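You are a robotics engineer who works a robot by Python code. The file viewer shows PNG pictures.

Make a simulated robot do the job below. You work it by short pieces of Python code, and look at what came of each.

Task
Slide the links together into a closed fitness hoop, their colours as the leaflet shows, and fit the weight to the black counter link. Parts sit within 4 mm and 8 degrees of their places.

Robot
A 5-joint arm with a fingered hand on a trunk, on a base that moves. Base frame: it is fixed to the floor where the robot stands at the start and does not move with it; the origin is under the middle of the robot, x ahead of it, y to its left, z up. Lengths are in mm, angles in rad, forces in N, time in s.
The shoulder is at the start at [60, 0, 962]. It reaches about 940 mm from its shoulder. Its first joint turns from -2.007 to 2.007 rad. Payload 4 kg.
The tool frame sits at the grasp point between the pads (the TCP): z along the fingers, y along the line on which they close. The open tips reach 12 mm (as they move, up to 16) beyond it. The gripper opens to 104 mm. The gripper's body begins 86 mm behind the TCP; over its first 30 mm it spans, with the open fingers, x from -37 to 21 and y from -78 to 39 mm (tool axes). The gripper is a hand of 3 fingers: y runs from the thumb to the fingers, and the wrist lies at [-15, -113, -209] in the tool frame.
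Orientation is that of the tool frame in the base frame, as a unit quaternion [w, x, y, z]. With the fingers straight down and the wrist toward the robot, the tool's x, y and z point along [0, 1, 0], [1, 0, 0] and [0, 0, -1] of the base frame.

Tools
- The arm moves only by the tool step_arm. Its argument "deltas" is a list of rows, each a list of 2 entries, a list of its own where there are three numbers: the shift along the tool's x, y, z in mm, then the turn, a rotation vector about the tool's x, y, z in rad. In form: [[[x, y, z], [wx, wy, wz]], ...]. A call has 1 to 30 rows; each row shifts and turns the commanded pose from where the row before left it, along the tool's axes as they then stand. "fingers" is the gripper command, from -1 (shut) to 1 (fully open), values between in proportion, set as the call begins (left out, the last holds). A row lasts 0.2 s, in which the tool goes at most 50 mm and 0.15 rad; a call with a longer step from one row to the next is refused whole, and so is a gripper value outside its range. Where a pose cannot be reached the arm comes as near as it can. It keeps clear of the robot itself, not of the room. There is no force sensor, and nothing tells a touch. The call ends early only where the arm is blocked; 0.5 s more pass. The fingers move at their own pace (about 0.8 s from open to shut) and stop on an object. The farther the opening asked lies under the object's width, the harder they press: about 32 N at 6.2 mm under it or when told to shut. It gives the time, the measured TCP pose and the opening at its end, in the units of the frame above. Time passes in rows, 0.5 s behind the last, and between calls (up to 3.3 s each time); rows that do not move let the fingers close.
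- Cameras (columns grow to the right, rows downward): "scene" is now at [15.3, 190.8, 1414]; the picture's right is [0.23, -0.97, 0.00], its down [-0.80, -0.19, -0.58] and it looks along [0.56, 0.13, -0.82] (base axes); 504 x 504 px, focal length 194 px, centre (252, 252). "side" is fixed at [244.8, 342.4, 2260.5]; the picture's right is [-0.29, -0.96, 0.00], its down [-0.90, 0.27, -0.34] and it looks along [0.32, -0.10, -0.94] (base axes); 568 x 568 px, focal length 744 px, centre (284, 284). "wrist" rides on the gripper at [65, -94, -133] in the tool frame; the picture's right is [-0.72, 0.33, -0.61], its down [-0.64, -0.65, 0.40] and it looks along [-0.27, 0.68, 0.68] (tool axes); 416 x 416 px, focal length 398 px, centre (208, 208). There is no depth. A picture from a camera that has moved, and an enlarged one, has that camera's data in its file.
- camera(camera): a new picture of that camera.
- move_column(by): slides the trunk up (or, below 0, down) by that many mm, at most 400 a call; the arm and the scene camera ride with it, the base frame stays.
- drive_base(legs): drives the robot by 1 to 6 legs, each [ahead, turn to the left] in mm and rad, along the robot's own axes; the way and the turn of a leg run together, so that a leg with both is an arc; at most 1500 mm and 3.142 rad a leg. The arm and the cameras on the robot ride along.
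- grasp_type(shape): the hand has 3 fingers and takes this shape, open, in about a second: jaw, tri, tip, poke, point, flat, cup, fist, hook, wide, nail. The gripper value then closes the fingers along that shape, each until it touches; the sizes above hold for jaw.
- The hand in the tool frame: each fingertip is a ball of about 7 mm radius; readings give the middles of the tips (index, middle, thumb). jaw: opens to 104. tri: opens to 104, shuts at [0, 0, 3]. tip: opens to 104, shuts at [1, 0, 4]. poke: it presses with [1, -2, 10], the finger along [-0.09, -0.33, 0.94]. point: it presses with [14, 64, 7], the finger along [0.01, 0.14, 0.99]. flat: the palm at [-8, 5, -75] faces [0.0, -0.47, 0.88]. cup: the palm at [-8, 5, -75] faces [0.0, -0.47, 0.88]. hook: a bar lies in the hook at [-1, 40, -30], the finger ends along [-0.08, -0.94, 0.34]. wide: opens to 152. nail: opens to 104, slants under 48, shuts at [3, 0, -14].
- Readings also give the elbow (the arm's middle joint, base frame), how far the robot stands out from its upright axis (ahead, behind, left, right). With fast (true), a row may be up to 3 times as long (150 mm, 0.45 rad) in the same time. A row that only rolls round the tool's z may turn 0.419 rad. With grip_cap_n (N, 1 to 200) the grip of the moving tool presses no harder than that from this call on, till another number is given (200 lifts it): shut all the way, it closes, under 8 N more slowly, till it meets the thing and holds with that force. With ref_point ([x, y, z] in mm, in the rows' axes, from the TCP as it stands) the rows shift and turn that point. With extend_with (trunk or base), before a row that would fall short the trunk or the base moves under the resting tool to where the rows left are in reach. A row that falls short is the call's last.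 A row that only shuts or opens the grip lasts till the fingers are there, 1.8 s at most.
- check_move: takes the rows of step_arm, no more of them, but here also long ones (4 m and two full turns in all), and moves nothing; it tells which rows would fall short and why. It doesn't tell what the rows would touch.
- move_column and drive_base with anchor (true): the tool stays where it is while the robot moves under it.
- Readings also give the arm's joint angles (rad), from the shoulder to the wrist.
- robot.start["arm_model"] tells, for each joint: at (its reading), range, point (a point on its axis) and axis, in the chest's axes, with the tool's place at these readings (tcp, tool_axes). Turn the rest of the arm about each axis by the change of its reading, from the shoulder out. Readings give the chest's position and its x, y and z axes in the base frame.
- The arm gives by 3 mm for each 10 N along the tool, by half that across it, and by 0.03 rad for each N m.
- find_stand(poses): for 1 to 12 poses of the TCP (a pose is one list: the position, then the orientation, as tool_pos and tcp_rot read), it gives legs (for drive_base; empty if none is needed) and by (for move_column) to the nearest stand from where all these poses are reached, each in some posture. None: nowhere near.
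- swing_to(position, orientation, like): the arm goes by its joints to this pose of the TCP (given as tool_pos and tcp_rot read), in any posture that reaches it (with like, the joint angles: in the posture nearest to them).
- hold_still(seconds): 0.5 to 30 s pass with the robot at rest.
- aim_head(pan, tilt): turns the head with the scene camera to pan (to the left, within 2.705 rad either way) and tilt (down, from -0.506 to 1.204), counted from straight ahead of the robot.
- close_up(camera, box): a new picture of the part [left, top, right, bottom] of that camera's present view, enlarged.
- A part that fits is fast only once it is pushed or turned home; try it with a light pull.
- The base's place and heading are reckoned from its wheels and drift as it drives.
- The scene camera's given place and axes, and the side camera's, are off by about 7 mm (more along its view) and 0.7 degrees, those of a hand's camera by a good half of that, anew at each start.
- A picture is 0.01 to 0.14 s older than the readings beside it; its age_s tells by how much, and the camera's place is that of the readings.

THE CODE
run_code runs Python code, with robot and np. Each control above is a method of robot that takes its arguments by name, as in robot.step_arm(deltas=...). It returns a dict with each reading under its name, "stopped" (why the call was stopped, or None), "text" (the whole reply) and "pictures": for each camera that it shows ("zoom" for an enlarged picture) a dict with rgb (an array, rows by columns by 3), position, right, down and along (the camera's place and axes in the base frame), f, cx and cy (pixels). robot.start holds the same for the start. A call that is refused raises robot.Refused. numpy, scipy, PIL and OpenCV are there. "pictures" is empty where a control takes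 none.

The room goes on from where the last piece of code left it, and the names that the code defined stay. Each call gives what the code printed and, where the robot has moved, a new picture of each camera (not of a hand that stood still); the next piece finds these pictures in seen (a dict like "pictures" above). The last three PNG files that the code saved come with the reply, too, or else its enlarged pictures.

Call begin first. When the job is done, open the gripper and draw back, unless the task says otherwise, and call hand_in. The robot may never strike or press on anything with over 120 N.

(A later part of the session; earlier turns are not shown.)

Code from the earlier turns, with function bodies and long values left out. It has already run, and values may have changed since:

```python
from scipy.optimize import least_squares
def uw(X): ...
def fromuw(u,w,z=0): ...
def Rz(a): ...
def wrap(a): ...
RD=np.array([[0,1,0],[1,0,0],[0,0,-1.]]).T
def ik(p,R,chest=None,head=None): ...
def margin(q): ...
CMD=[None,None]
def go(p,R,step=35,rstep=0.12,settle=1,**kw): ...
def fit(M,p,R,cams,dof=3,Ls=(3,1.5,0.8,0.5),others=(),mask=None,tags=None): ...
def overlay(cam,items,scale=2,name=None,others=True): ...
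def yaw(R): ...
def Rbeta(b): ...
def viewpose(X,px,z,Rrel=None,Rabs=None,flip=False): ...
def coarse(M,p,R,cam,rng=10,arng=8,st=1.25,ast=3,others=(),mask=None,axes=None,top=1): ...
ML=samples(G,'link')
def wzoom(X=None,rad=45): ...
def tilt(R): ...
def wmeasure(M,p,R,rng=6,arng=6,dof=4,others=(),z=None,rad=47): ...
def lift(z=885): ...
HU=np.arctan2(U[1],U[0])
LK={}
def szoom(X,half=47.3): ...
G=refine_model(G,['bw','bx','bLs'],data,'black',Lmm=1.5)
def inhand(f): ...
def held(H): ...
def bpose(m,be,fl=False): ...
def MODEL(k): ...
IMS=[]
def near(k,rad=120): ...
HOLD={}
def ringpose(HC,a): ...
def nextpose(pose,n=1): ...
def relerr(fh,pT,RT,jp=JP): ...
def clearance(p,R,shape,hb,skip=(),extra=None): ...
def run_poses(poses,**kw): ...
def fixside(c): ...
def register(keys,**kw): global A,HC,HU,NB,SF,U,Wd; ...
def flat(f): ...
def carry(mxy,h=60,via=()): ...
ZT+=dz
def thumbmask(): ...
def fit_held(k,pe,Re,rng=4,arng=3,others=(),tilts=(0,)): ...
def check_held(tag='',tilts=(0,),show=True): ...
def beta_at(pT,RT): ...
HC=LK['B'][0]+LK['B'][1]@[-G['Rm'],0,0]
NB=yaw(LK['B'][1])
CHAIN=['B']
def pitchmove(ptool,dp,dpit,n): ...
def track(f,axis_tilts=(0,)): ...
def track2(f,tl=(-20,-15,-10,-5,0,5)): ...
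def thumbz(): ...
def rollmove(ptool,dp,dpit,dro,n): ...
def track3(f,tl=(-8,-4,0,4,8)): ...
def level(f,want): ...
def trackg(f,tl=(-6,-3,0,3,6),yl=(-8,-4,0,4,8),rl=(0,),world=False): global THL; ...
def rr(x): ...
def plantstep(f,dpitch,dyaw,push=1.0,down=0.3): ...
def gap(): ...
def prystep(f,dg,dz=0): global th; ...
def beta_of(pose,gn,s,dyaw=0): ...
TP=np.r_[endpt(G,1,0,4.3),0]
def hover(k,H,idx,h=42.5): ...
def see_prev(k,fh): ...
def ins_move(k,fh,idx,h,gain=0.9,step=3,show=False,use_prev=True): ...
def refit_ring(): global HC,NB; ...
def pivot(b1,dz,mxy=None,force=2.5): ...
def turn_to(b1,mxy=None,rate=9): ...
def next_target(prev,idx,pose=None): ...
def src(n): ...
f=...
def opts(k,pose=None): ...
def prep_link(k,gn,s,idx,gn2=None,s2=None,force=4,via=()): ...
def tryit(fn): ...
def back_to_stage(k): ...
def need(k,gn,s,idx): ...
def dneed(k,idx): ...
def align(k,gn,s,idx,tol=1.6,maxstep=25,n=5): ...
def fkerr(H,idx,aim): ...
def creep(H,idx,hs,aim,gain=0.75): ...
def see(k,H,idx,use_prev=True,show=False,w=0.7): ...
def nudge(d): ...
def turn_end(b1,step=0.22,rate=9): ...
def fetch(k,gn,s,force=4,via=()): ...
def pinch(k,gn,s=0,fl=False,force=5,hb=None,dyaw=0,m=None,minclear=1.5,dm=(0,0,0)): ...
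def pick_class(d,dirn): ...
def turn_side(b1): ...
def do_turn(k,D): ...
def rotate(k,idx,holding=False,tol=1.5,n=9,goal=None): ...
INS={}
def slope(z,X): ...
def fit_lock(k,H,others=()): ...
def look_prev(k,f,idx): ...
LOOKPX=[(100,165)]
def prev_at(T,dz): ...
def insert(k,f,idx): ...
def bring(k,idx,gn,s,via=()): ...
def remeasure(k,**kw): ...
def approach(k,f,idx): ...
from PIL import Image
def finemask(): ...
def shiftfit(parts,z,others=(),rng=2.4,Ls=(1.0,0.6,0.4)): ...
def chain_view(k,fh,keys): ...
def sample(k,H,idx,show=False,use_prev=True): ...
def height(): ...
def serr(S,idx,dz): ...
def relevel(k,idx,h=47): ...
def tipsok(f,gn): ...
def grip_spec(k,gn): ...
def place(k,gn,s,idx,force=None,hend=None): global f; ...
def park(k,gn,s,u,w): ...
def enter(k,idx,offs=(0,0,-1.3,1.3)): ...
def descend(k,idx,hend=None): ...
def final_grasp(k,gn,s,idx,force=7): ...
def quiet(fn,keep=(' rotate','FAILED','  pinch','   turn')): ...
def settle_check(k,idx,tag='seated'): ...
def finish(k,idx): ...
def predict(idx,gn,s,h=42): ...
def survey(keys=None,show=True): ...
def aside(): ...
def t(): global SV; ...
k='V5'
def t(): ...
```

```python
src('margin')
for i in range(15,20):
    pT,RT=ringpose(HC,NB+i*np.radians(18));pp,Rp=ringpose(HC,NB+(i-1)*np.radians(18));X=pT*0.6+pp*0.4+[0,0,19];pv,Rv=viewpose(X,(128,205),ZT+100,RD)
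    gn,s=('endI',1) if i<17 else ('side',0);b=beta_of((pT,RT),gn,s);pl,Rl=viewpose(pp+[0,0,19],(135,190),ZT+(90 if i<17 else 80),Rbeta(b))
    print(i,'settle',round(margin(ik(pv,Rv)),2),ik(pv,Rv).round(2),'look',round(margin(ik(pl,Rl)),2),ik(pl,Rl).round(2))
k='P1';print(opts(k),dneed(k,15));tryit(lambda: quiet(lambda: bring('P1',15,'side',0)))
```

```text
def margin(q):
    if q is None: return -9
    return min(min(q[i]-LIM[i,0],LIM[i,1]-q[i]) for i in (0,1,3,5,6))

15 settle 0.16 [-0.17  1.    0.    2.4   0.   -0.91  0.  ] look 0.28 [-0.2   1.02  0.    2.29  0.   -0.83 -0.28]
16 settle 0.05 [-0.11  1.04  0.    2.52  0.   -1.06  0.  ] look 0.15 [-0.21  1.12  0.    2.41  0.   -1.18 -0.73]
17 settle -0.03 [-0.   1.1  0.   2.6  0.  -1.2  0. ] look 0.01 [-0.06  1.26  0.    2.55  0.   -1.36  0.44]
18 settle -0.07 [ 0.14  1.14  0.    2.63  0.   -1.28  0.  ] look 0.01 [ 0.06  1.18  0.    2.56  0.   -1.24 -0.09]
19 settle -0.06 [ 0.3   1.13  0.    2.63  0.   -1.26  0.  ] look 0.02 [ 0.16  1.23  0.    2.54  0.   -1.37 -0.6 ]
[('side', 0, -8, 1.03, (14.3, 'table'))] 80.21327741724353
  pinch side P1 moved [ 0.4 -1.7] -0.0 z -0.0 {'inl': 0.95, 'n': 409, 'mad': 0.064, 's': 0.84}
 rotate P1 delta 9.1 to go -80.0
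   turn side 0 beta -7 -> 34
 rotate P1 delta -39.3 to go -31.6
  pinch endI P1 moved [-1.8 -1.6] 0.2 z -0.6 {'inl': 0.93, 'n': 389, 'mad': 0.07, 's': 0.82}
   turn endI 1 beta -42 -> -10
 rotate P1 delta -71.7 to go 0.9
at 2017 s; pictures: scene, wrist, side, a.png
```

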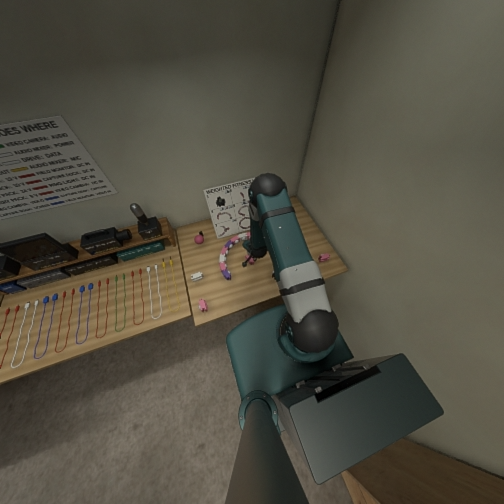

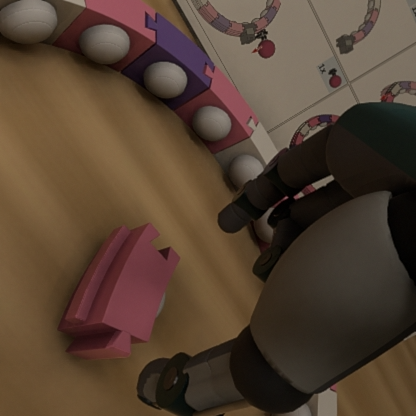

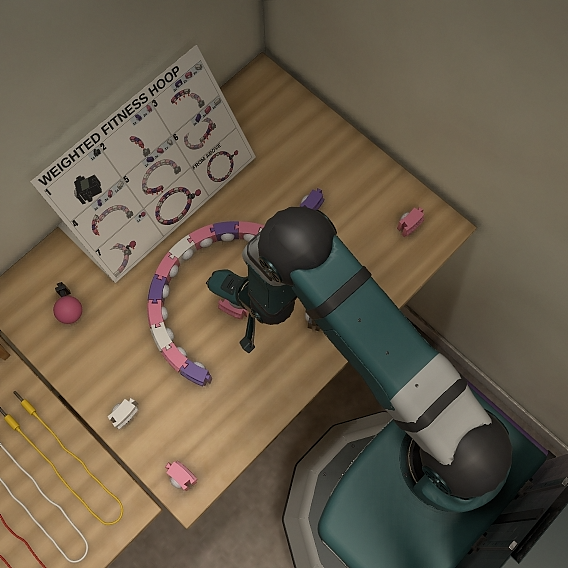

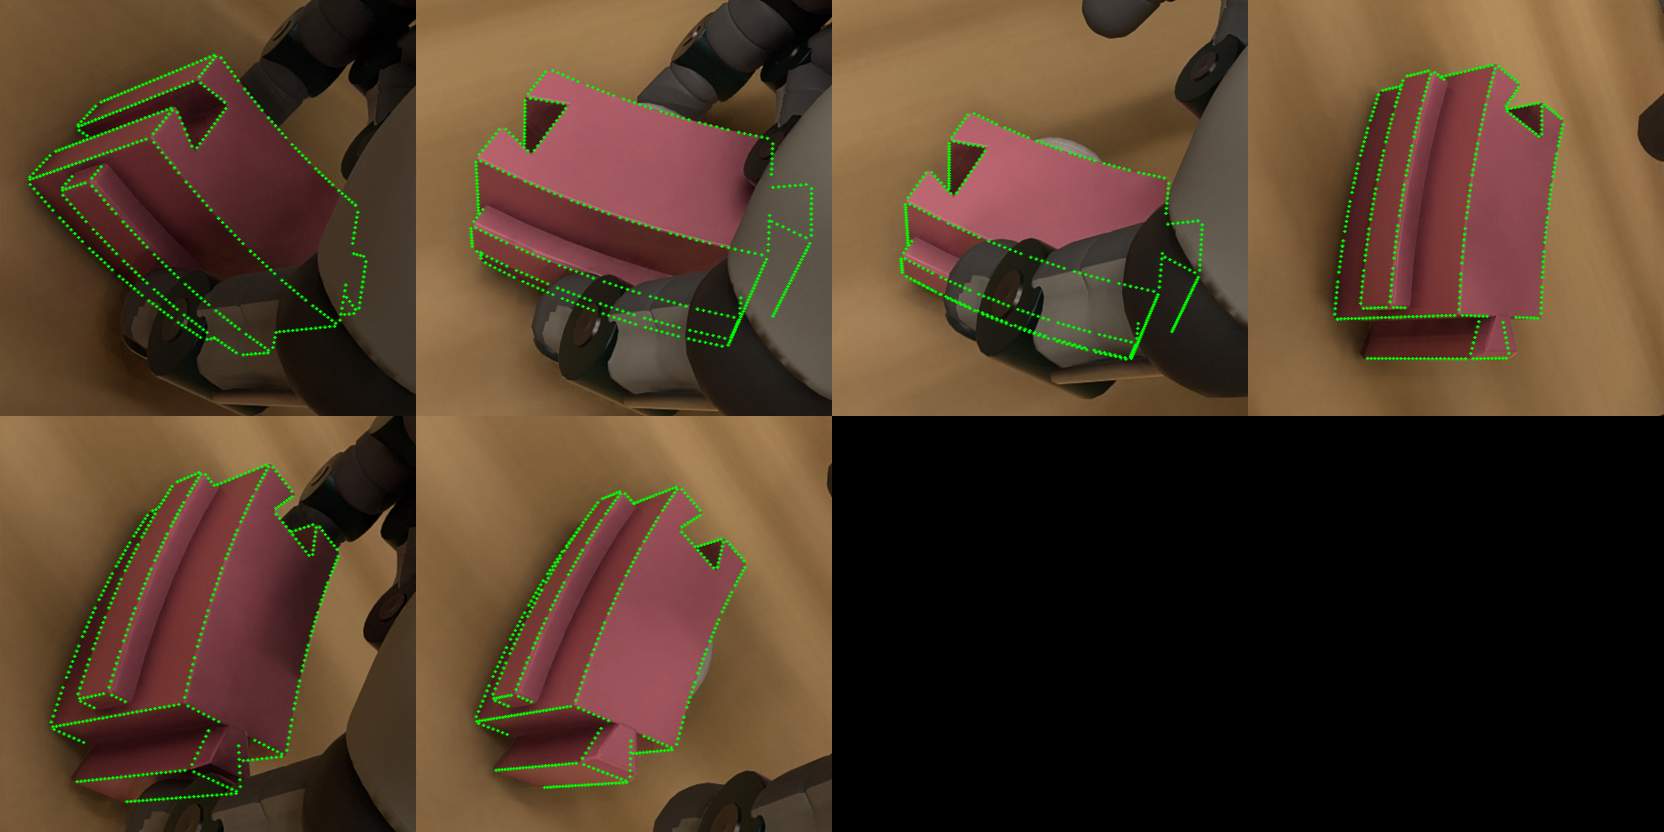

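```python
def goodview(X,cands,Rrel,mm=0.1):
    best=None
    for px,z in cands:
        pv,Rv=viewpose(X,px,ZT+z,Rrel);m=margin(ik(pv,Rv))
        if m>mm: return pv,Rv
        if best is None or m>best[0]: best=(m,pv,Rv)
    assert best[0]>0.03,best[0]
    return best[1:]
def settle_check(k,idx,tag='seated'):
    prev=CHAIN[-1];pT,RT=next_target(prev,idx);LK[k]=(pT,RT)
    X=pT*0.6+LK[prev][0]*0.4+[0,0,19];pv,Rv=goodview(X,[((128,205),100),((115,250),90),((100,290),80),((90,320),72)],RD);go(np.r_[CMD[0][:2],pv[2]],CMD[1],step=20,settle=0);go(pv,Rv,step=35)
    z=wzoom(X,72);best=None;oth=[(MODEL(prev),*LK[prev])]
    for h in (0,4,8,12,16):
        c=coarse(ML,pT+[0,0,h],RT,z,rng=3,arng=4,st=1,ast=2,mask=z['mask'],others=oth)
        if best is None or c[0]>best[0]: best=c
    f=fit(ML,best[1],best[2],[z],dof=6,Ls=(1.5,0.8,0.5),mask=z['mask'],others=oth)
    oth2=[(ML,*f[:2])]+[(MODEL(j),*LK[j]) for j in CHAIN[-2:-1]]
    c=coarse(MODEL(prev),*LK[prev],z,rng=3,arng=4,st=1,ast=2,mask=z['mask'],others=oth2);fp=fit(MODEL(prev),c[1],c[2],[z],dof=4,Ls=(1.5,0.8,0.5),mask=z['mask'],others=oth2)
    IMS.append(overlay(z,[(ML,*f[:2]),(MODEL(prev),*fp[:2])],1));IMS.append(z['rgb']);e,er=relerr(f,*nextpose(fp[:2]));pi_,Ri=ringpose(HC,NB+idx*np.radians(18))
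    print(' ',tag,k,'joint',e.round(1),er.round(1),'ring',(Ri.T@(f[0]-pi_)).round(1),round(np.degrees(wrap(yaw(f[1])-yaw(Ri))),1),f[2],fp[2]['inl'])
    LK[prev]=flat(fp);LK[k]=flat(f);return f,e,er
k='P1';tryit(lambda: place('P1','endO',1,15))
```

```text
pinch endO P1 moved [ 0.3 -0.5] 0.0 z -0.5 {'inl': 0.91, 'n': 426, 'mad': 0.081, 's': 0.84}
  held P1 endO 1 beta -21 width 55.8 55.8 clear (23.2, 'table') e [-0.3 -0.3 -0.1]
  final in hand [ 0.7 -0.4  0.7] 0.9 tilt [ 0.  -0.2] {'inl': 0.94, 'n': 357, 'mad': 0.077} 55.8
   tips [[4.8, -31.0, 31.2], [-4.6, 38.6, 31.9]]
  prev [-0.4  0.8  0. ] -0.2 z4 [-1.1 -0.4 -0.7] slope [0.18 1.04] {'inl': 0.95, 'n': 352, 'mad': 0.084, 's': 0.88} held [-0.7 -1.1] 0.92 [174.3 174.4 174.3 174.3]
  planned [-0.  -0.1  0.7] clear at the end (1.4, 'V5')
  hover [[1.2, 0.8, 43.6], [-0.4, 1.0, 42.8], [-0.4, 1.0, 42.8]] [0.6 0.2 1.6] dz -0.4 prior -0.3 look -0.7 tri 2.2 dT [ 0.2 -0.3] {'inl': 0.98, 'n': 225, 'cond': 38.6}
   at 37 err [-0.2  0.8 37.4] turned [-0.1  0.  -0.1]
   at 34.3 err [-0.4 -0.1 35.2] turned [-0.2  0.6 -0.1]
   at 32 err [-0.4 -0.4 32.8] turned [-0.2  0.4 -0.1]
   at 26 err [-1.1 -0.9 27. ] [0.4 0.7 1.5]
   at 15.6 err [ 0.2 -0.5 16.9] [0.4 0.1 1.5]
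  seated P1 joint [-0.5 -1.2 -0.8] [-0.1  0.4  0. ] ring [ 3.2 -3.3 -1.2] -0.9 {'inl': 0.88, 'n': 387, 'mad': 0.071} 0.85
  ring [377.8 249.4] -55.96 worst 3.8
at 2041 s; pictures: scene, wrist, side, a.png
```

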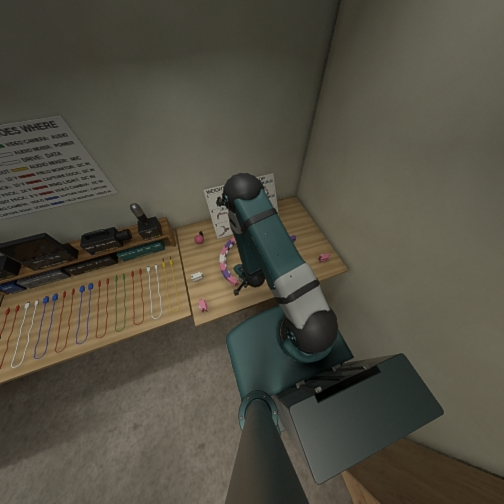

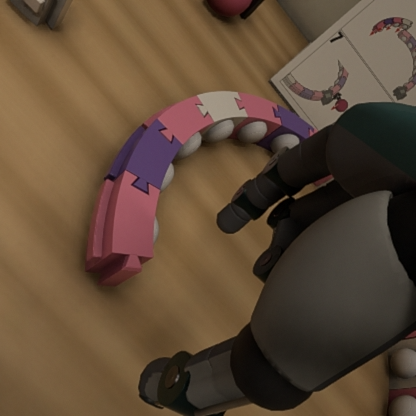

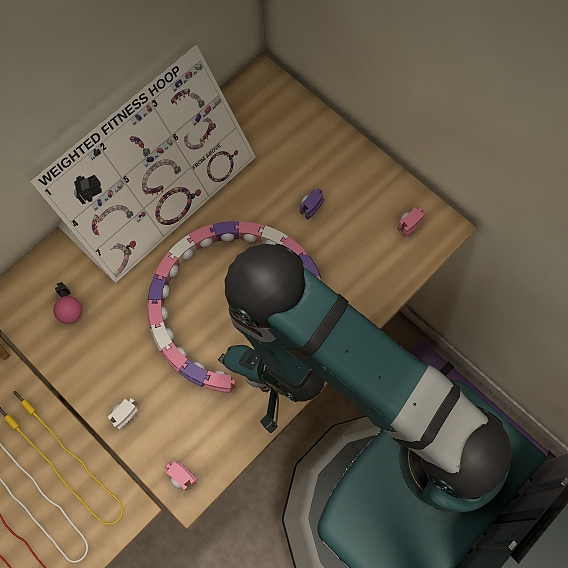

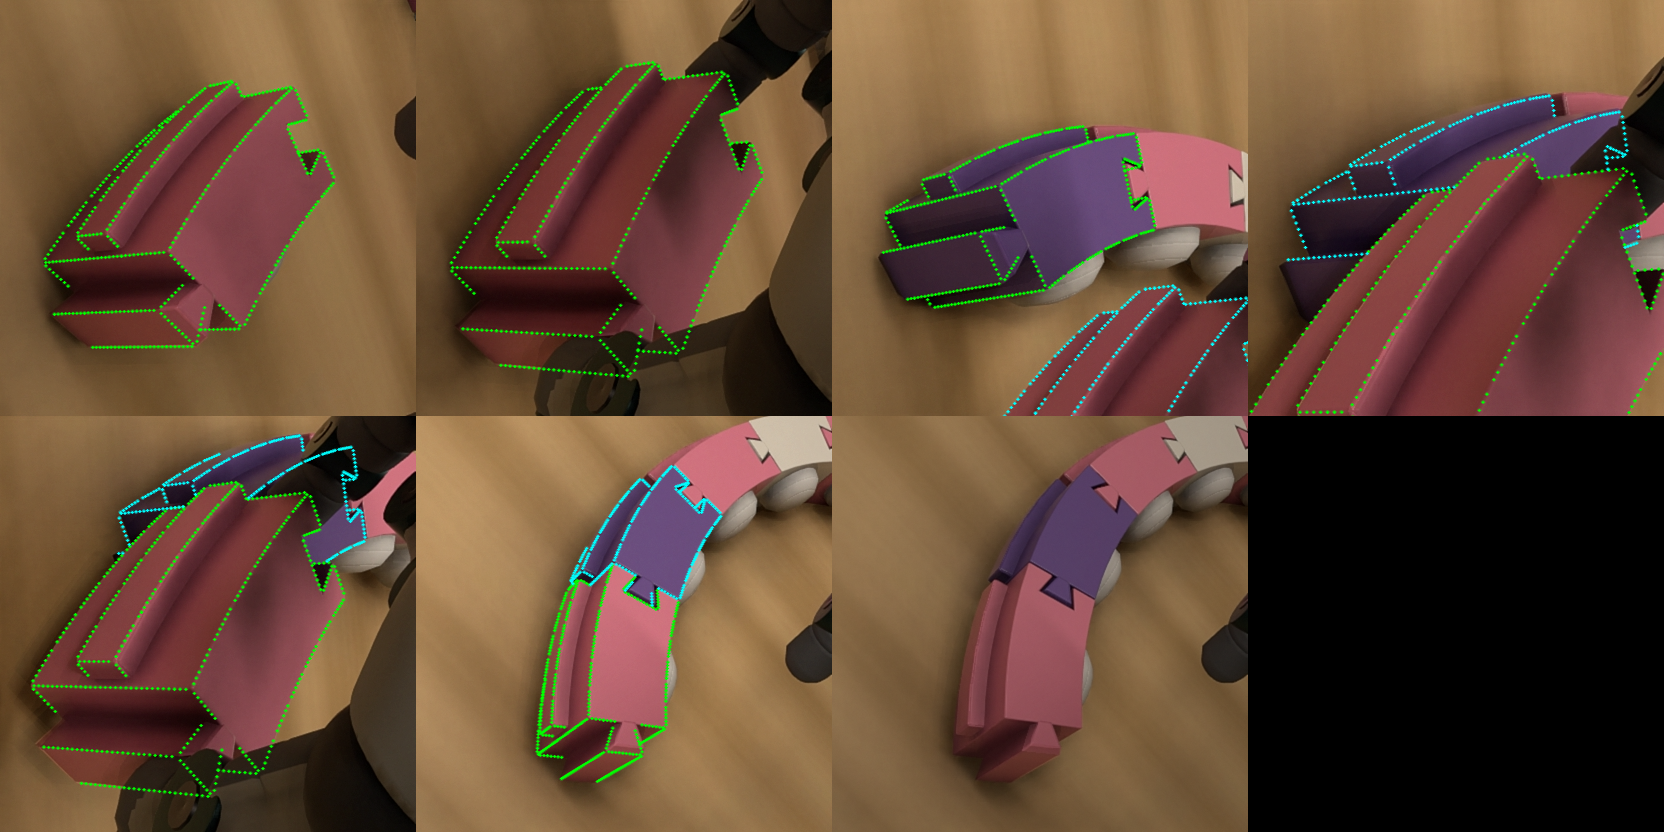

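```python
def closure(pose_last,nlast,poseB):
    p=pose_last[:2]
    for i in range(20-nlast): p=nextpose(p)
    e,er=relerr(p,*poseB[:2]);return e[:2].round(1),er[2].round(1)
IMS.clear();aside();SV=survey();print('closure',closure(SV[0][CHAIN[-1]],len(CHAIN)-1,SV[0]['B']),closure(SV[0][CHAIN[-2]],len(CHAIN)-2,SV[0]['B']),'by LK',closure(LK[CHAIN[-1]],len(CHAIN)-1,LK['B']))
Image.fromarray(robot.close_up(camera='side',box=[130,200,350,420])['pictures']['zoom']['rgb']).save('b.png')
```

```text
centre [376.2 249.1] NB -55.86 R 166.56
0 B [1.1 2.4] 1.4 vs LK [-0.5  1.7] 0.83
1 P7 [0.9 1.7] 0.7 vs LK [-0.5  2.1] 0.8
2 V2 [1.  0.9] 0.6 vs LK [-1.8 -0.1] 0.81
3 P4 [ 0.3 -0.2] 1.3 vs LK [-1.6  1.8] 0.87
4 W1 [-1.2 -1. ] 1.2 vs LK [-0.7  0.9] 0.95
5 P3 [-2.  -0.2] -0.2 vs LK [-1.2  2.2] 0.84
6 V4 [-1.1  0.6] -2.2 vs LK [0.2 2.7] 0.83
7 P8 [0.1 0.5] 0.1 vs LK [-1.5  1.9] 0.81
8 W2 [0.3 0. ] -0.0 vs LK [-1.8  2.1] 0.98
9 P5 [-0.1 -1.2] 0.3 vs LK [1.1 1.6] 0.74
10 V3 [-0.6  0.1] 0.3 vs LK [-2.1  2.2] 0.89
11 P9 [-0.7  0.7] 0.4 vs LK [-2.3  1.9] 0.86
12 W4 [-0.7  0.1] -0.3 vs LK [-1.1 -0.3] 0.84
13 P2 [-0.1 -0.6] -1.9 vs LK [-0.9  0.3] 0.78
14 V5 [ 1.1 -1.5] -0.9 vs LK [0.4 0.9] 0.65
15 P1 [ 1.8 -2.3] -1.2 vs LK [-1.2  0.4] 0.87
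closure (array([-1.8, -8.4]), np.float64(-2.7)) (array([-2.4, -7.1]), np.float64(-2.4)) by LK (array([-4.1, -7.3]), np.float64(-2.1))
at 2044 s; pictures: scene, wrist, side, b.png
```

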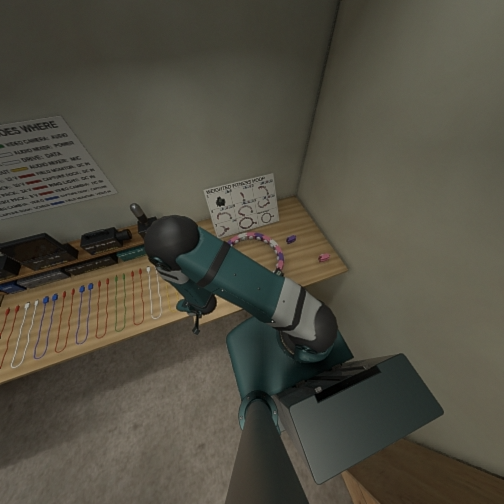

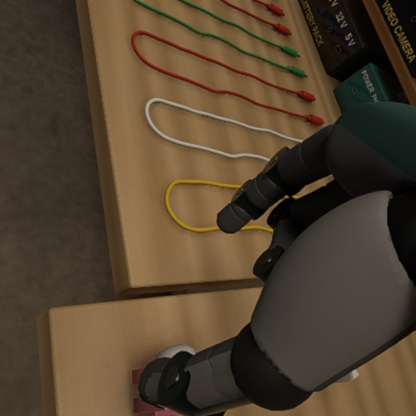

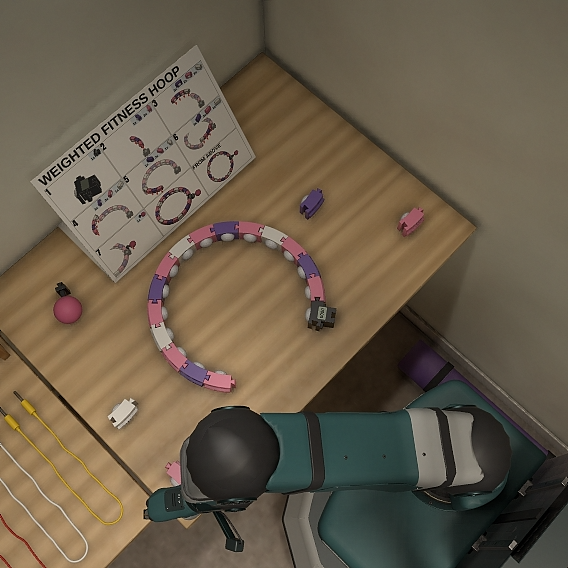

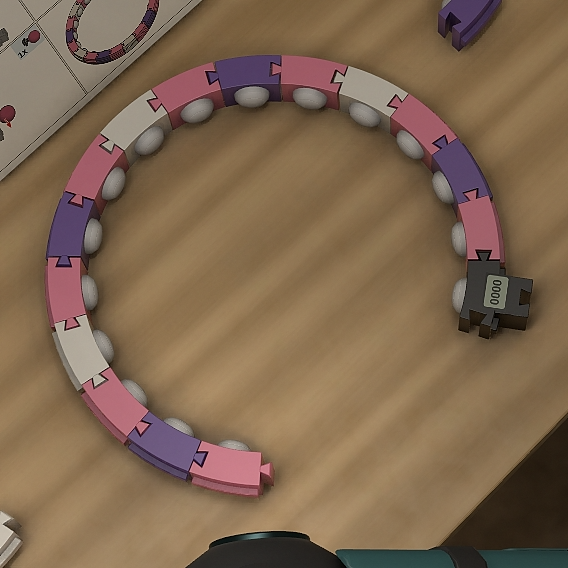

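```python
def bring(k,idx,gn,s,via=(),bias=0):
    fetch(k,gn,s,via=via);rotate(k,idx,holding=True,goal=lambda: bias-dneed(k,idx))
def place(k,gn,s,idx,force=None,hend=None):
    global f
    assert abs(dneed(k,idx))<3.2
    f=final_grasp(k,gn,s,idx,force=force or (10 if gn=='side' else 7));approach(k,f,idx);enter(k,idx);descend(k,idx,hend or (4 if gn=='side' else None));finish(k,idx)
k='W3';print(opts(k),dneed(k,16))
def t():
    quiet(lambda: bring('W3',16,'side',0,bias=1.5));IMS.clear();place('W3','endI',1,16)
tryit(t)
```

```text
[('side', 0, 21, 0.89, (12.0, 'table'))] 20.619575514289448
  pinch side W3 moved [ 0.9 -1.2] 0.3 z -0.7 {'inl': 0.97, 'n': 393, 'mad': 0.066, 's': 0.89}
 rotate W3 delta -28.8 to go -19.0
   turn side 0 beta 21 -> 34
 rotate W3 delta -40.6 to go -7.2
  pinch endI W3 moved [-1.1 -1.3] 0.2 z 0.3 {'inl': 0.87, 'n': 389, 'mad': 0.099, 's': 0.85}
   turn endI 1 beta -40 -> -31
 rotate W3 delta -47.4 to go -0.5
  pinch endI W3 moved [0.6 0.5] 0.1 z -0.4 {'inl': 0.94, 'n': 407, 'mad': 0.084, 's': 0.84}
  held W3 endI 1 beta -31 width 53.3 53.5 clear (23.4, 'table') e [-0.6  0.6 -1.4]
  final in hand [-0.4 -0.3  1.2] -0.8 tilt [0.4 1.7] {'inl': 0.94, 'n': 362, 'mad': 0.06} 53.5
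   tips [[-12.9, -28.5, 30.2], [-3.8, 38.7, 29.7]]
  prev [0.3 1.1 0. ] -0.2 z4 [-1.  -1.1 -1.3] slope [0.64 1.19] {'inl': 0.89, 'n': 340, 'mad': 0.097, 's': 0.9} held [0.7 1.8] 0.97 [173.9 173.5 173.5 173.5]
  planned [ 0.   0.  -0.3] clear at the end (0.4, 'P1')
  hover [[-0.0, -0.5, 44.2], [0.7, 0.5, 42.6], [0.6, 0.4, 41.7]] [ 0.   0.2 -0. ] dz -0.4 prior -0.2 look -1.1 tri 3.3 dT [-0.  -0.9] {'inl': 0.95, 'n': 329, 'cond': 71.0}
   at 37 err [ 0.8  1.5 37. ] turned [ 0.  -0.2 -0.2]
   at 34.3 err [-0.2  0.7 33.8] turned [-0.  -0.7 -0.3]
   at 32 err [-0.2  0.3 31.9] turned [ 0.1 -0.2 -0.2]
   at 26 err [-0.9  0.3 26.4] [-0.2 -0.  -0.7]
   at 16.7 err [-0.6  0.8 17. ] [-0.2  0.1 -0.7]
  seated W3 joint [0.5 0.6 0.7] [0.1 0.  0.8] ring [ 2.5 -2.3 -0. ] 0.9 {'inl': 0.98, 'n': 380, 'mad': 0.058} 0.92
  ring [377.6 249.3] -55.99 worst 3.5
at 2105 s; pictures: scene, wrist, side, a.png
```

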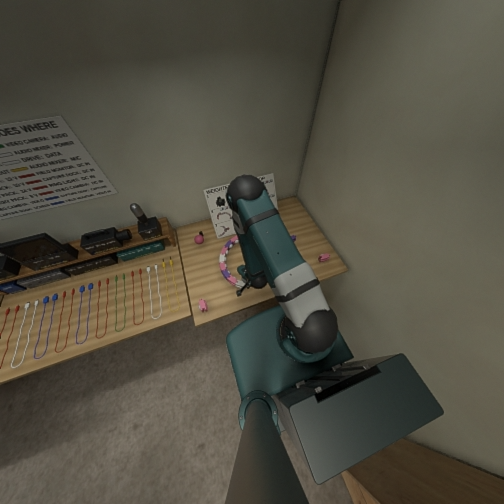

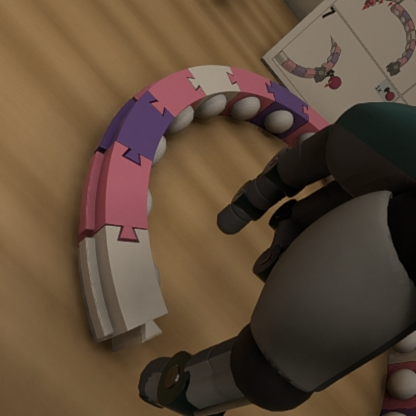

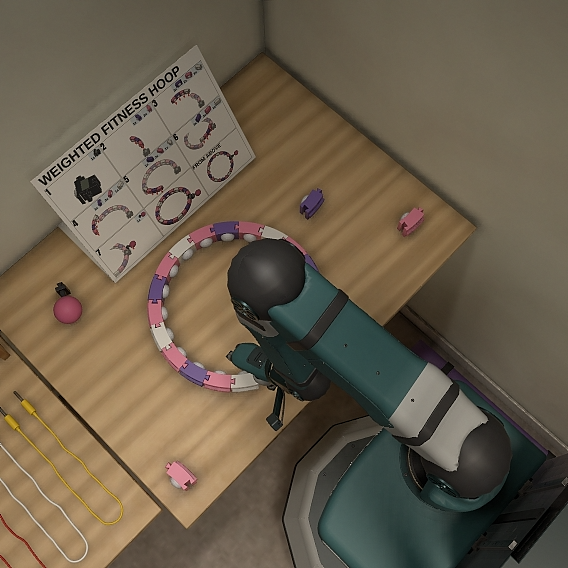

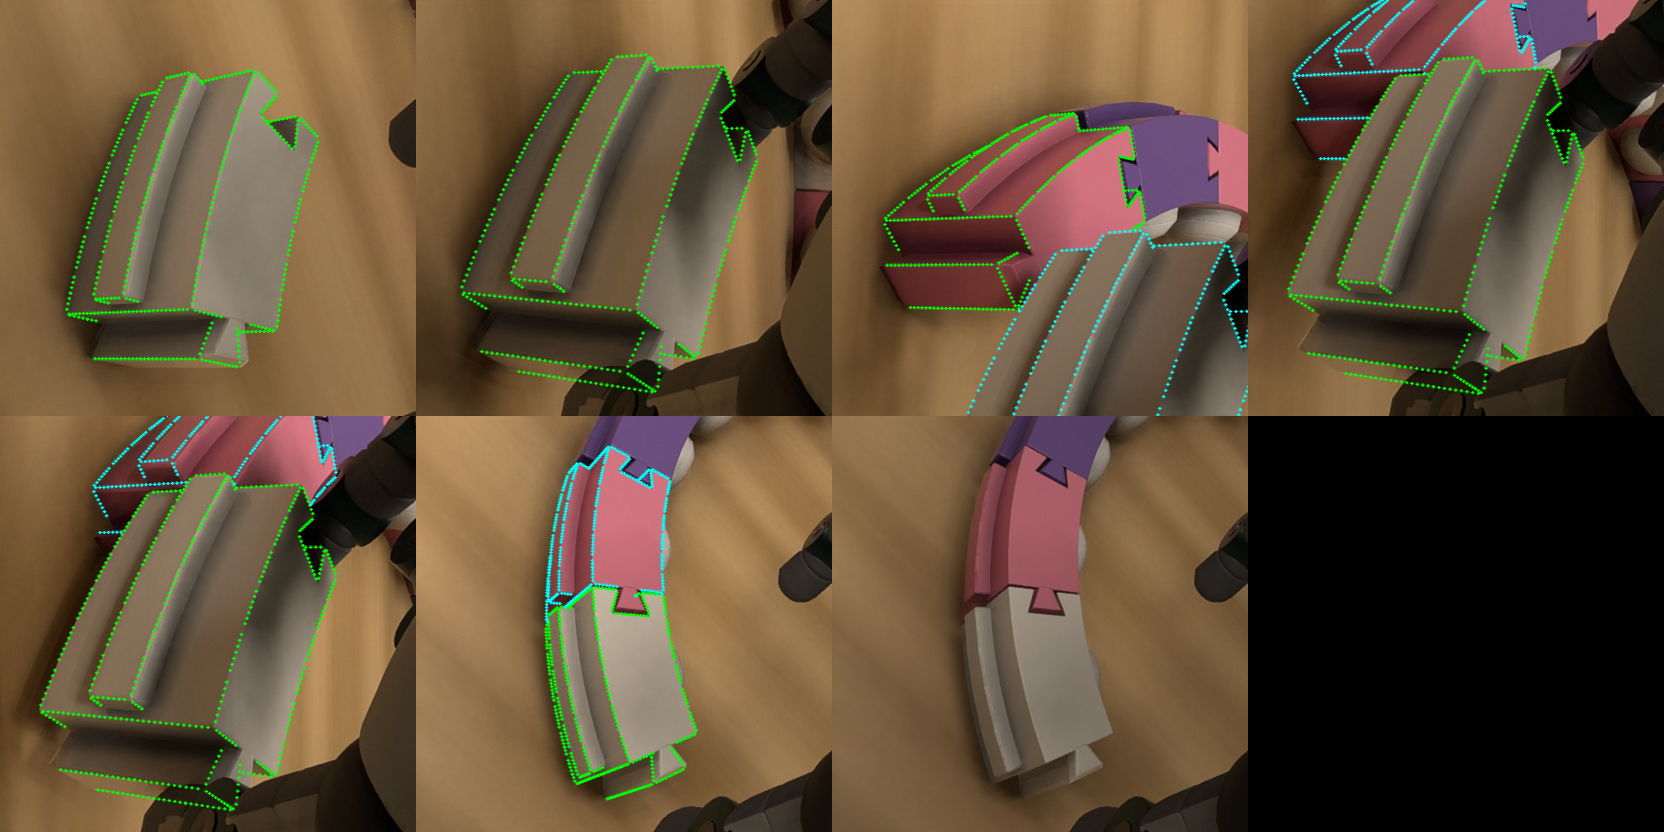

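```python
def look_prev(k,f,idx):
    prev=CHAIN[-1];H=inhand(f);h=HOLD['z']+52;INS.clear();INS.update(D=[np.linalg.norm(f[0]+f[1]@HOLD['m']-f[3]['position'])],look=[],close=[],touch=[])
    pv,Rv=goodview(LK[prev][0]+[0,0,19],[(px,h+8.5) for px in LOOKPX],Rbeta(HOLD['be']),mm=0.08);assert clearance(pv,Rv,'tip',35,skip=(k,))[0]>5
    go(CMD[0]+[0,0,10],CMD[1],step=5,settle=0);go(CMD[0]+[0,0,44],CMD[1],step=15,settle=0);LK.pop(k)
    go(pv,Rv,step=30,settle=0);pp,Rp=LK[prev];pp=np.r_[pp[:2],ZT];Ps=[];Ys=[];Z4=[]
    for i in range(3):
        nudge([0,0,-3 if i==0 else -1]);fh=fit_lock(k,H);H=inhand(fh)
        oth=[(MODEL(j),*LK[j]) for j in CHAIN[-2:-1]]+[(MODEL(k),*held(H))]
        fp=wmeasure(MODEL(prev),pp,Rp,dof=4,others=oth,rad=52);X=fp[0]+fp[1]@(TP+[0,0,38]);s=slope(fp[3],X);dz=fp[0][2]-ZT
        Ps.append(X[:2]-s*dz);Ys.append(wrap(yaw(fp[1])-yaw(Rp)));Z4.append(dz)
        assert fp[2]['inl']>0.7,(fp[2],fh[2])
    IMS.append(overlay(fp[3],[(MODEL(prev),*fp[:2]),(MODEL(k),*held(H))],1));Rn=Rz(yaw(Rp)+np.mean(Ys));INS.update(T=np.mean(Ps,0),s=s,z4=np.mean(Z4),R=Rn)
    LK[prev]=prev_at(INS['T'],0);print('  prev',(Rp.T@(LK[prev][0]-pp)).round(1),round(np.degrees(np.mean(Ys)),1),'z4',np.round(Z4,1),'slope',(Rn.T@np.r_[s,0])[:2].round(2),fp[2],'held',tilt(fh[1]).round(1),fh[2]['inl'],np.round(INS['D'],1))
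    return H
LOOKPX[:]=[(95,230),(85,270),(80,300),(75,330)]
for i in (17,18,19):
    pT,RT=ringpose(HC,NB+i*np.radians(18));pp,Rp=ringpose(HC,NB+(i-1)*np.radians(18));b=beta_of((pT,RT),'side',0)
    print(i,[round(margin(ik(*viewpose(pp+[0,0,19],px,ZT+81,Rbeta(b)))),2) for px in LOOKPX],[round(margin(ik(*bpose(pT+[0,0,21+h],b))),2) for h in (54,42,4)])
k='P6';print(opts(k),dneed(k,17));tryit(lambda: quiet(lambda: bring('P6',17,'side',0)))
```

```text
17 [np.float64(0.07), np.float64(0.12), np.float64(0.16), np.float64(0.2)] [np.float64(0.13), np.float64(0.16), np.float64(0.26)]
18 [np.float64(0.08), np.float64(0.13), np.float64(0.17), np.float64(0.2)] [np.float64(0.12), np.float64(0.15), np.float64(0.24)]
19 [np.float64(0.09), np.float64(0.12), np.float64(0.14), np.float64(0.15)] [np.float64(0.14), np.float64(0.16), np.float64(0.26)]
[('side', 0, -49, 0.77, (13.2, 'table')), ('endO', 0, 25, 0.77, (23.5, 'table')), ('endI', 0, 51, 0.79, (23.7, 'table'))] 73.05871298645873
  pinch side P6 moved [-0.3  1. ] -0.2 z 0.2 {'inl': 0.96, 'n': 425, 'mad': 0.064, 's': 0.8}
 rotate P6 delta 48.3 to go -73.4
   turn side 0 beta -49 -> 17
 rotate P6 delta -21.1 to go -4.0
  pinch side P6 moved [-0.4 -0.2] 0.0 z -0.2 {'inl': 0.97, 'n': 393, 'mad': 0.053, 's': 0.93}
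   turn side 0 beta 14 -> 17
 rotate P6 delta -24.6 to go -0.5
at 2145 s; pictures: scene, wrist, side, a.png
```

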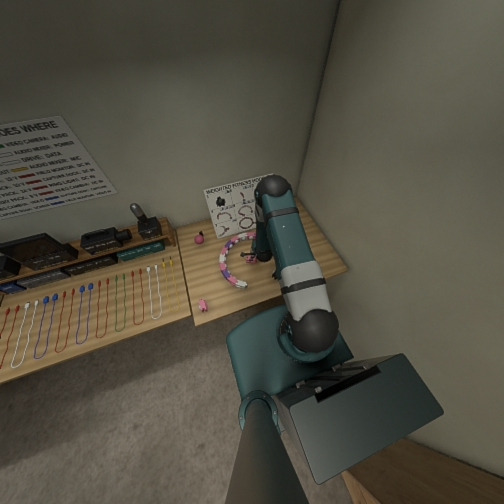

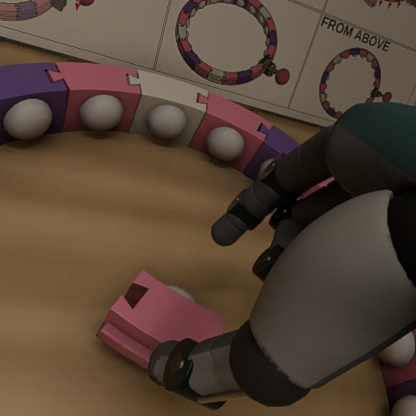

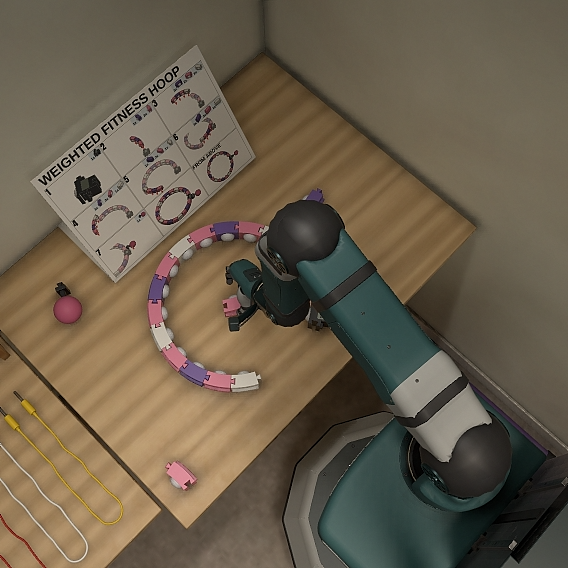

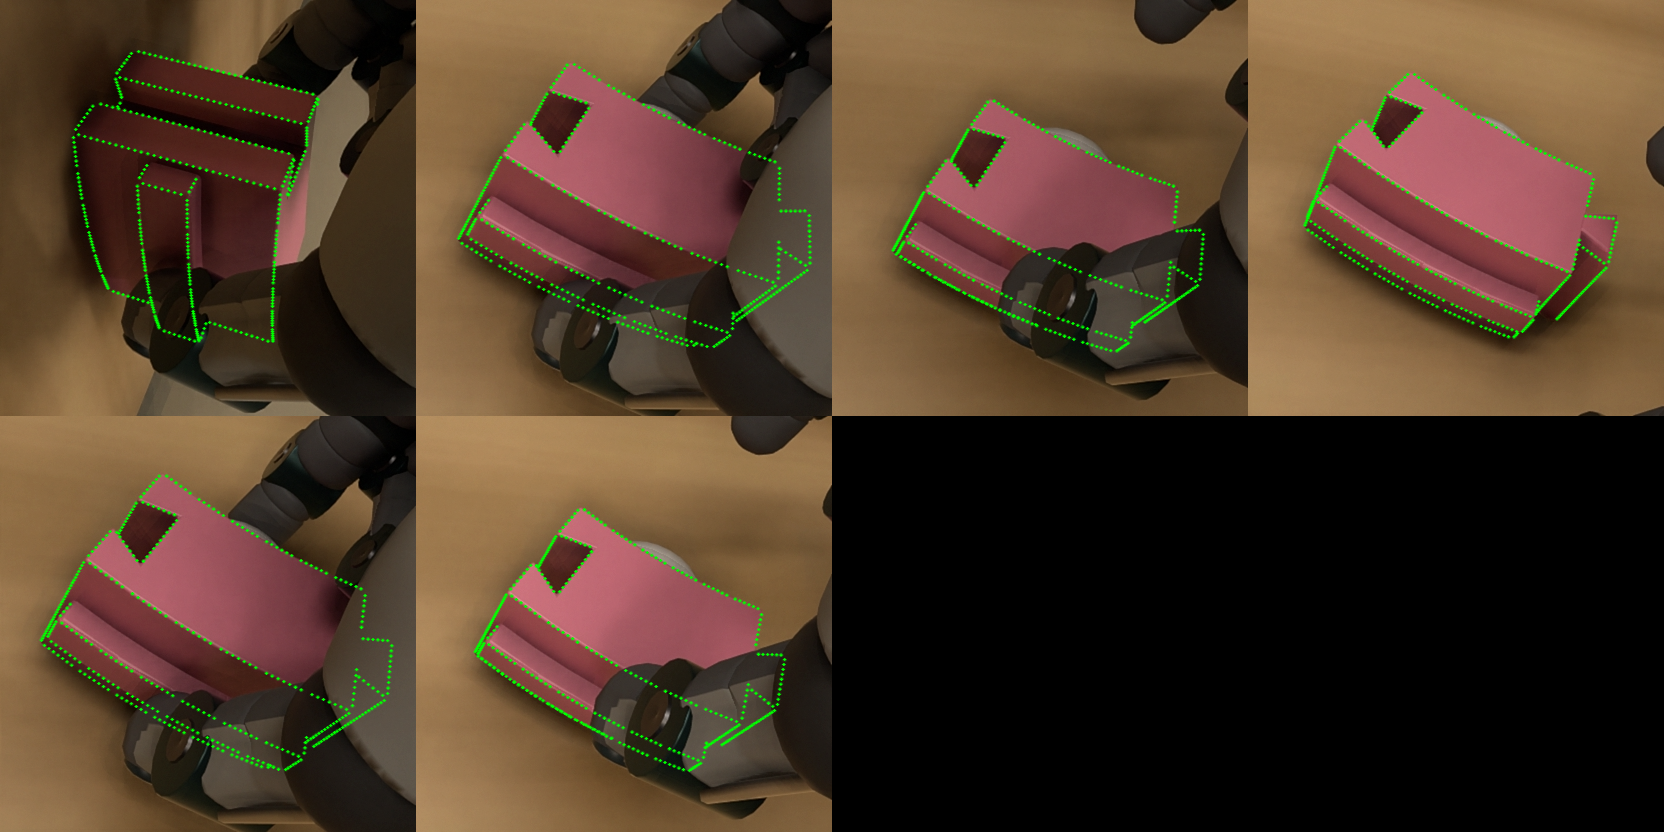

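```python
k='P6';tryit(lambda: place('P6','side',0,17))
```

```text
pinch side P6 moved [-0.6 -0.9] 0.3 z 0.3 {'inl': 0.97, 'n': 393, 'mad': 0.054, 's': 0.88}
  held P6 side 0 beta 16 width 36.5 35.9 clear (12.3, 'table') e [1.7 1.1 0.3]
  final in hand [ 0.2 -0.3  0.1] -0.1 tilt [-0.3 -0.1] {'inl': 1.0, 'n': 201, 'mad': 0.041} 35.9
   tips [[-27.9, 1.3, 20.1], [23.1, 2.1, 20.9]]
  prev [-0.9 -0.5  0. ] -0.2 z4 [0.2 0.3 0.4] slope [0.51 0.15] {'inl': 0.91, 'n': 317, 'mad': 0.08, 's': 0.9} held [-0.3 -0.2] 0.95 [174.  173.7 173.6 173.6]
  planned [ 0.   0.  -0.3] clear at the end (16.0, 'table')
  hover [[-1.0, 0.2, 43.6], [-0.1, 0.4, 43.1], [-0.2, 1.4, 41.6]] [ 0.3  0.1 -0.8] dz -0.0 prior -0.0 look 0.3 tri -111.5 dT [0.5 0.2] close -0.2 seen
   at 37 err [ 0.6 -0.1 37.5] turned [-0.4  0.   0. ]
   at 34.3 err [ 0.5 -0.2 34.3] turned [-0.4 -0.  -0.4]
   at 32 err [ 0.3  0.5 32.3] turned [-0.8  0.  -0.1]
   at 26 err [ 1.2 -0.2 26.1] [ 0.1  0.2 -0.3]
   at 18 err [ 1.1  0.2 18.5] [-0.4  0.1 -0.7]
   at 10 err [1.1 0.5 9.4] [-0.2  0.1 -0.8]
   at 4 err [ 0.4 -0.6  4.2] [-0.2  0.2 -0.5]
  seated P6 joint [-0.1  0.3 -0. ] [ 0.1  0.1 -0. ] ring [ 1.4 -2.3 -0.2] 0.2 {'inl': 0.93, 'n': 330, 'mad': 0.053} 0.9
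  ring [377.5 249.3] -56.04 worst 3.7
at 2172 s; pictures: scene, wrist, side, a.png
```

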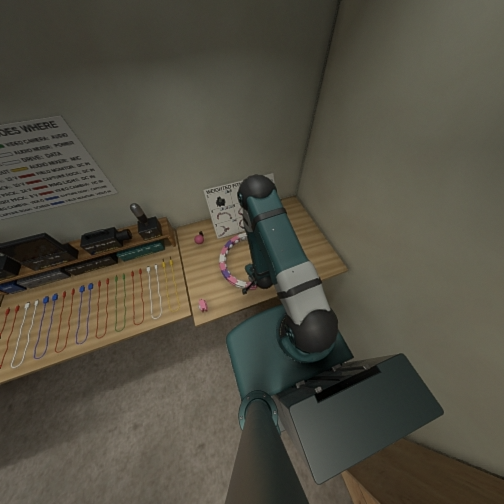

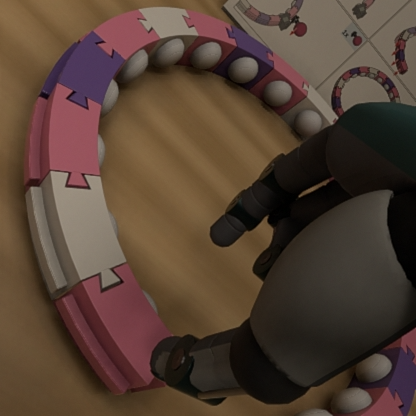

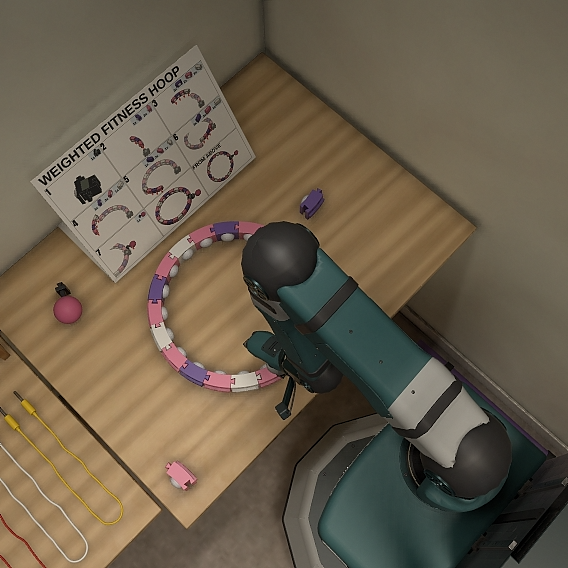

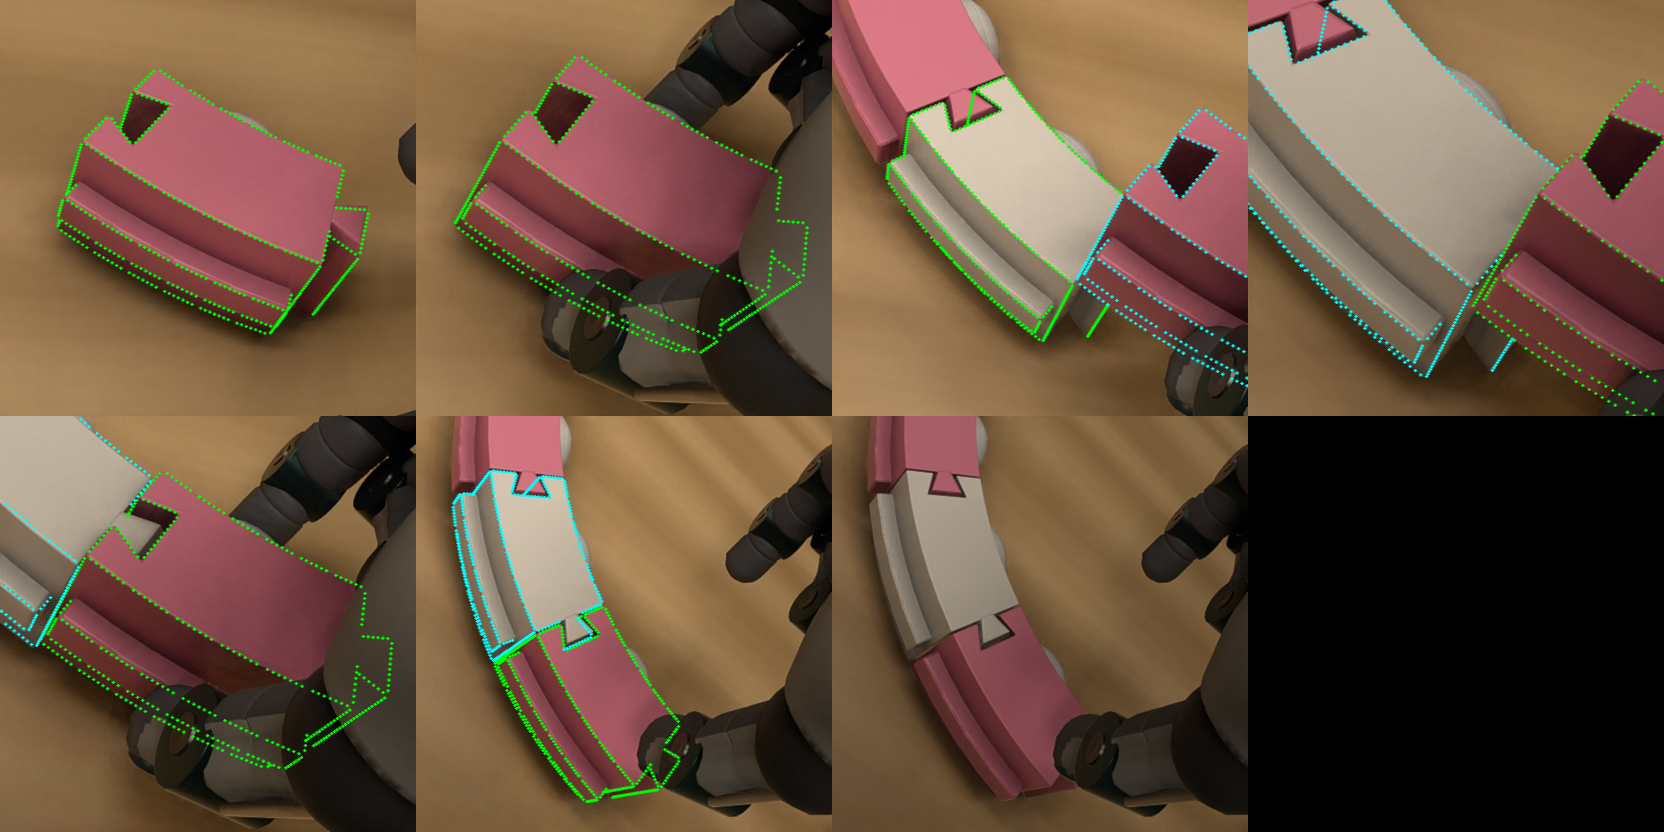

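```python
k='V1';print(opts(k),dneed(k,18))
def t():
    quiet(lambda: bring('V1',18,'side',0));IMS.clear();place('V1','side',0,18)
tryit(t)
```

```text
[('side', 0, -31, 1.04, (14.1, 'table')), ('endO', 0, 42, 0.97, (24.6, 'table'))] 34.705012489823766
  pinch side V1 moved [ 0.3 -1.2] 0.2 z -0.4 {'inl': 0.96, 'n': 462, 'mad': 0.083, 's': 0.85}
 rotate V1 delta 38.4 to go -37.3
   turn side 0 beta -31 -> -1
 rotate V1 delta 3.5 to go -2.3
  pinch side V1 moved [-0.7 -0.4] 0.1 z -0.3 {'inl': 0.97, 'n': 406, 'mad': 0.048, 's': 0.9}
   turn side 0 beta -4 -> -2
 rotate V1 delta 1.8 to go -0.6
  pinch side V1 moved [0.1 0.4] -0.0 z -0.5 {'inl': 0.96, 'n': 406, 'mad': 0.048, 's': 0.89}
  held V1 side 0 beta -3 width 35.9 35.9 clear (12.4, 'table') e [ 0.9  0.4 -0.5]
  final in hand [ 0.3 -1.   0. ] -0.6 tilt [0.1 0.2] {'inl': 0.99, 'n': 301, 'mad': 0.035} 35.9
   tips [[-27.7, 1.8, 21.3], [22.7, 2.4, 22.3]]
  prev [-0.5 -0.4  0. ] 0.2 z4 [-0.7 -0.9 -0.8] slope [ 0.64 -0.18] {'inl': 0.96, 'n': 341, 'mad': 0.065, 's': 0.87} held [ 0.3 -0.2] 0.99 [174.  174.4 174.4 174.4]
  planned [ 0.  -0.  -0.2] clear at the end (16.8, 'table')
  hover [[-0.5, -0.1, 44.2], [-0.1, 0.9, 43.0], [-0.1, 0.9, 41.6]] [-0.1  0.4 -0.4] dz -0.6 prior -0.5 look -0.8 tri -7.6 dT [-0.2  0.6] close -0.6 seen
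   at 37 err [ 0.5  0.4 36.6] turned [-0.3 -0.3 -0.1]
   at 34.3 err [-0.3  0.2 34.8] turned [-0.4 -0.3  0.4]
   at 32 err [-0.   0.2 32.2] turned [-0.5 -0.2  0.6]
   at 26 err [-0.2  1.1 26.3] [-0.1  0.2 -0.3]
   at 18 err [-0.6  1.  18.4] [-0.5  0.2 -0.4]
   at 10 err [-0.2 -0.  10.2] [-0.4 -0.1 -1.2]
   at 4 err [-0.4  0.9  3.9] [-0.9 -0.  -1.4]
  seated V1 joint [-0.5 -0.1 -0.5] [ 1.1  0.2 -0.4] ring [-0.6 -1.9 -0.8] -0.7 {'inl': 0.92, 'n': 248, 'mad': 0.057} 0.78
  ring [377.4 249.4] -56.08 worst 3.9
at 2233 s; pictures: scene, wrist, side, a.png
```

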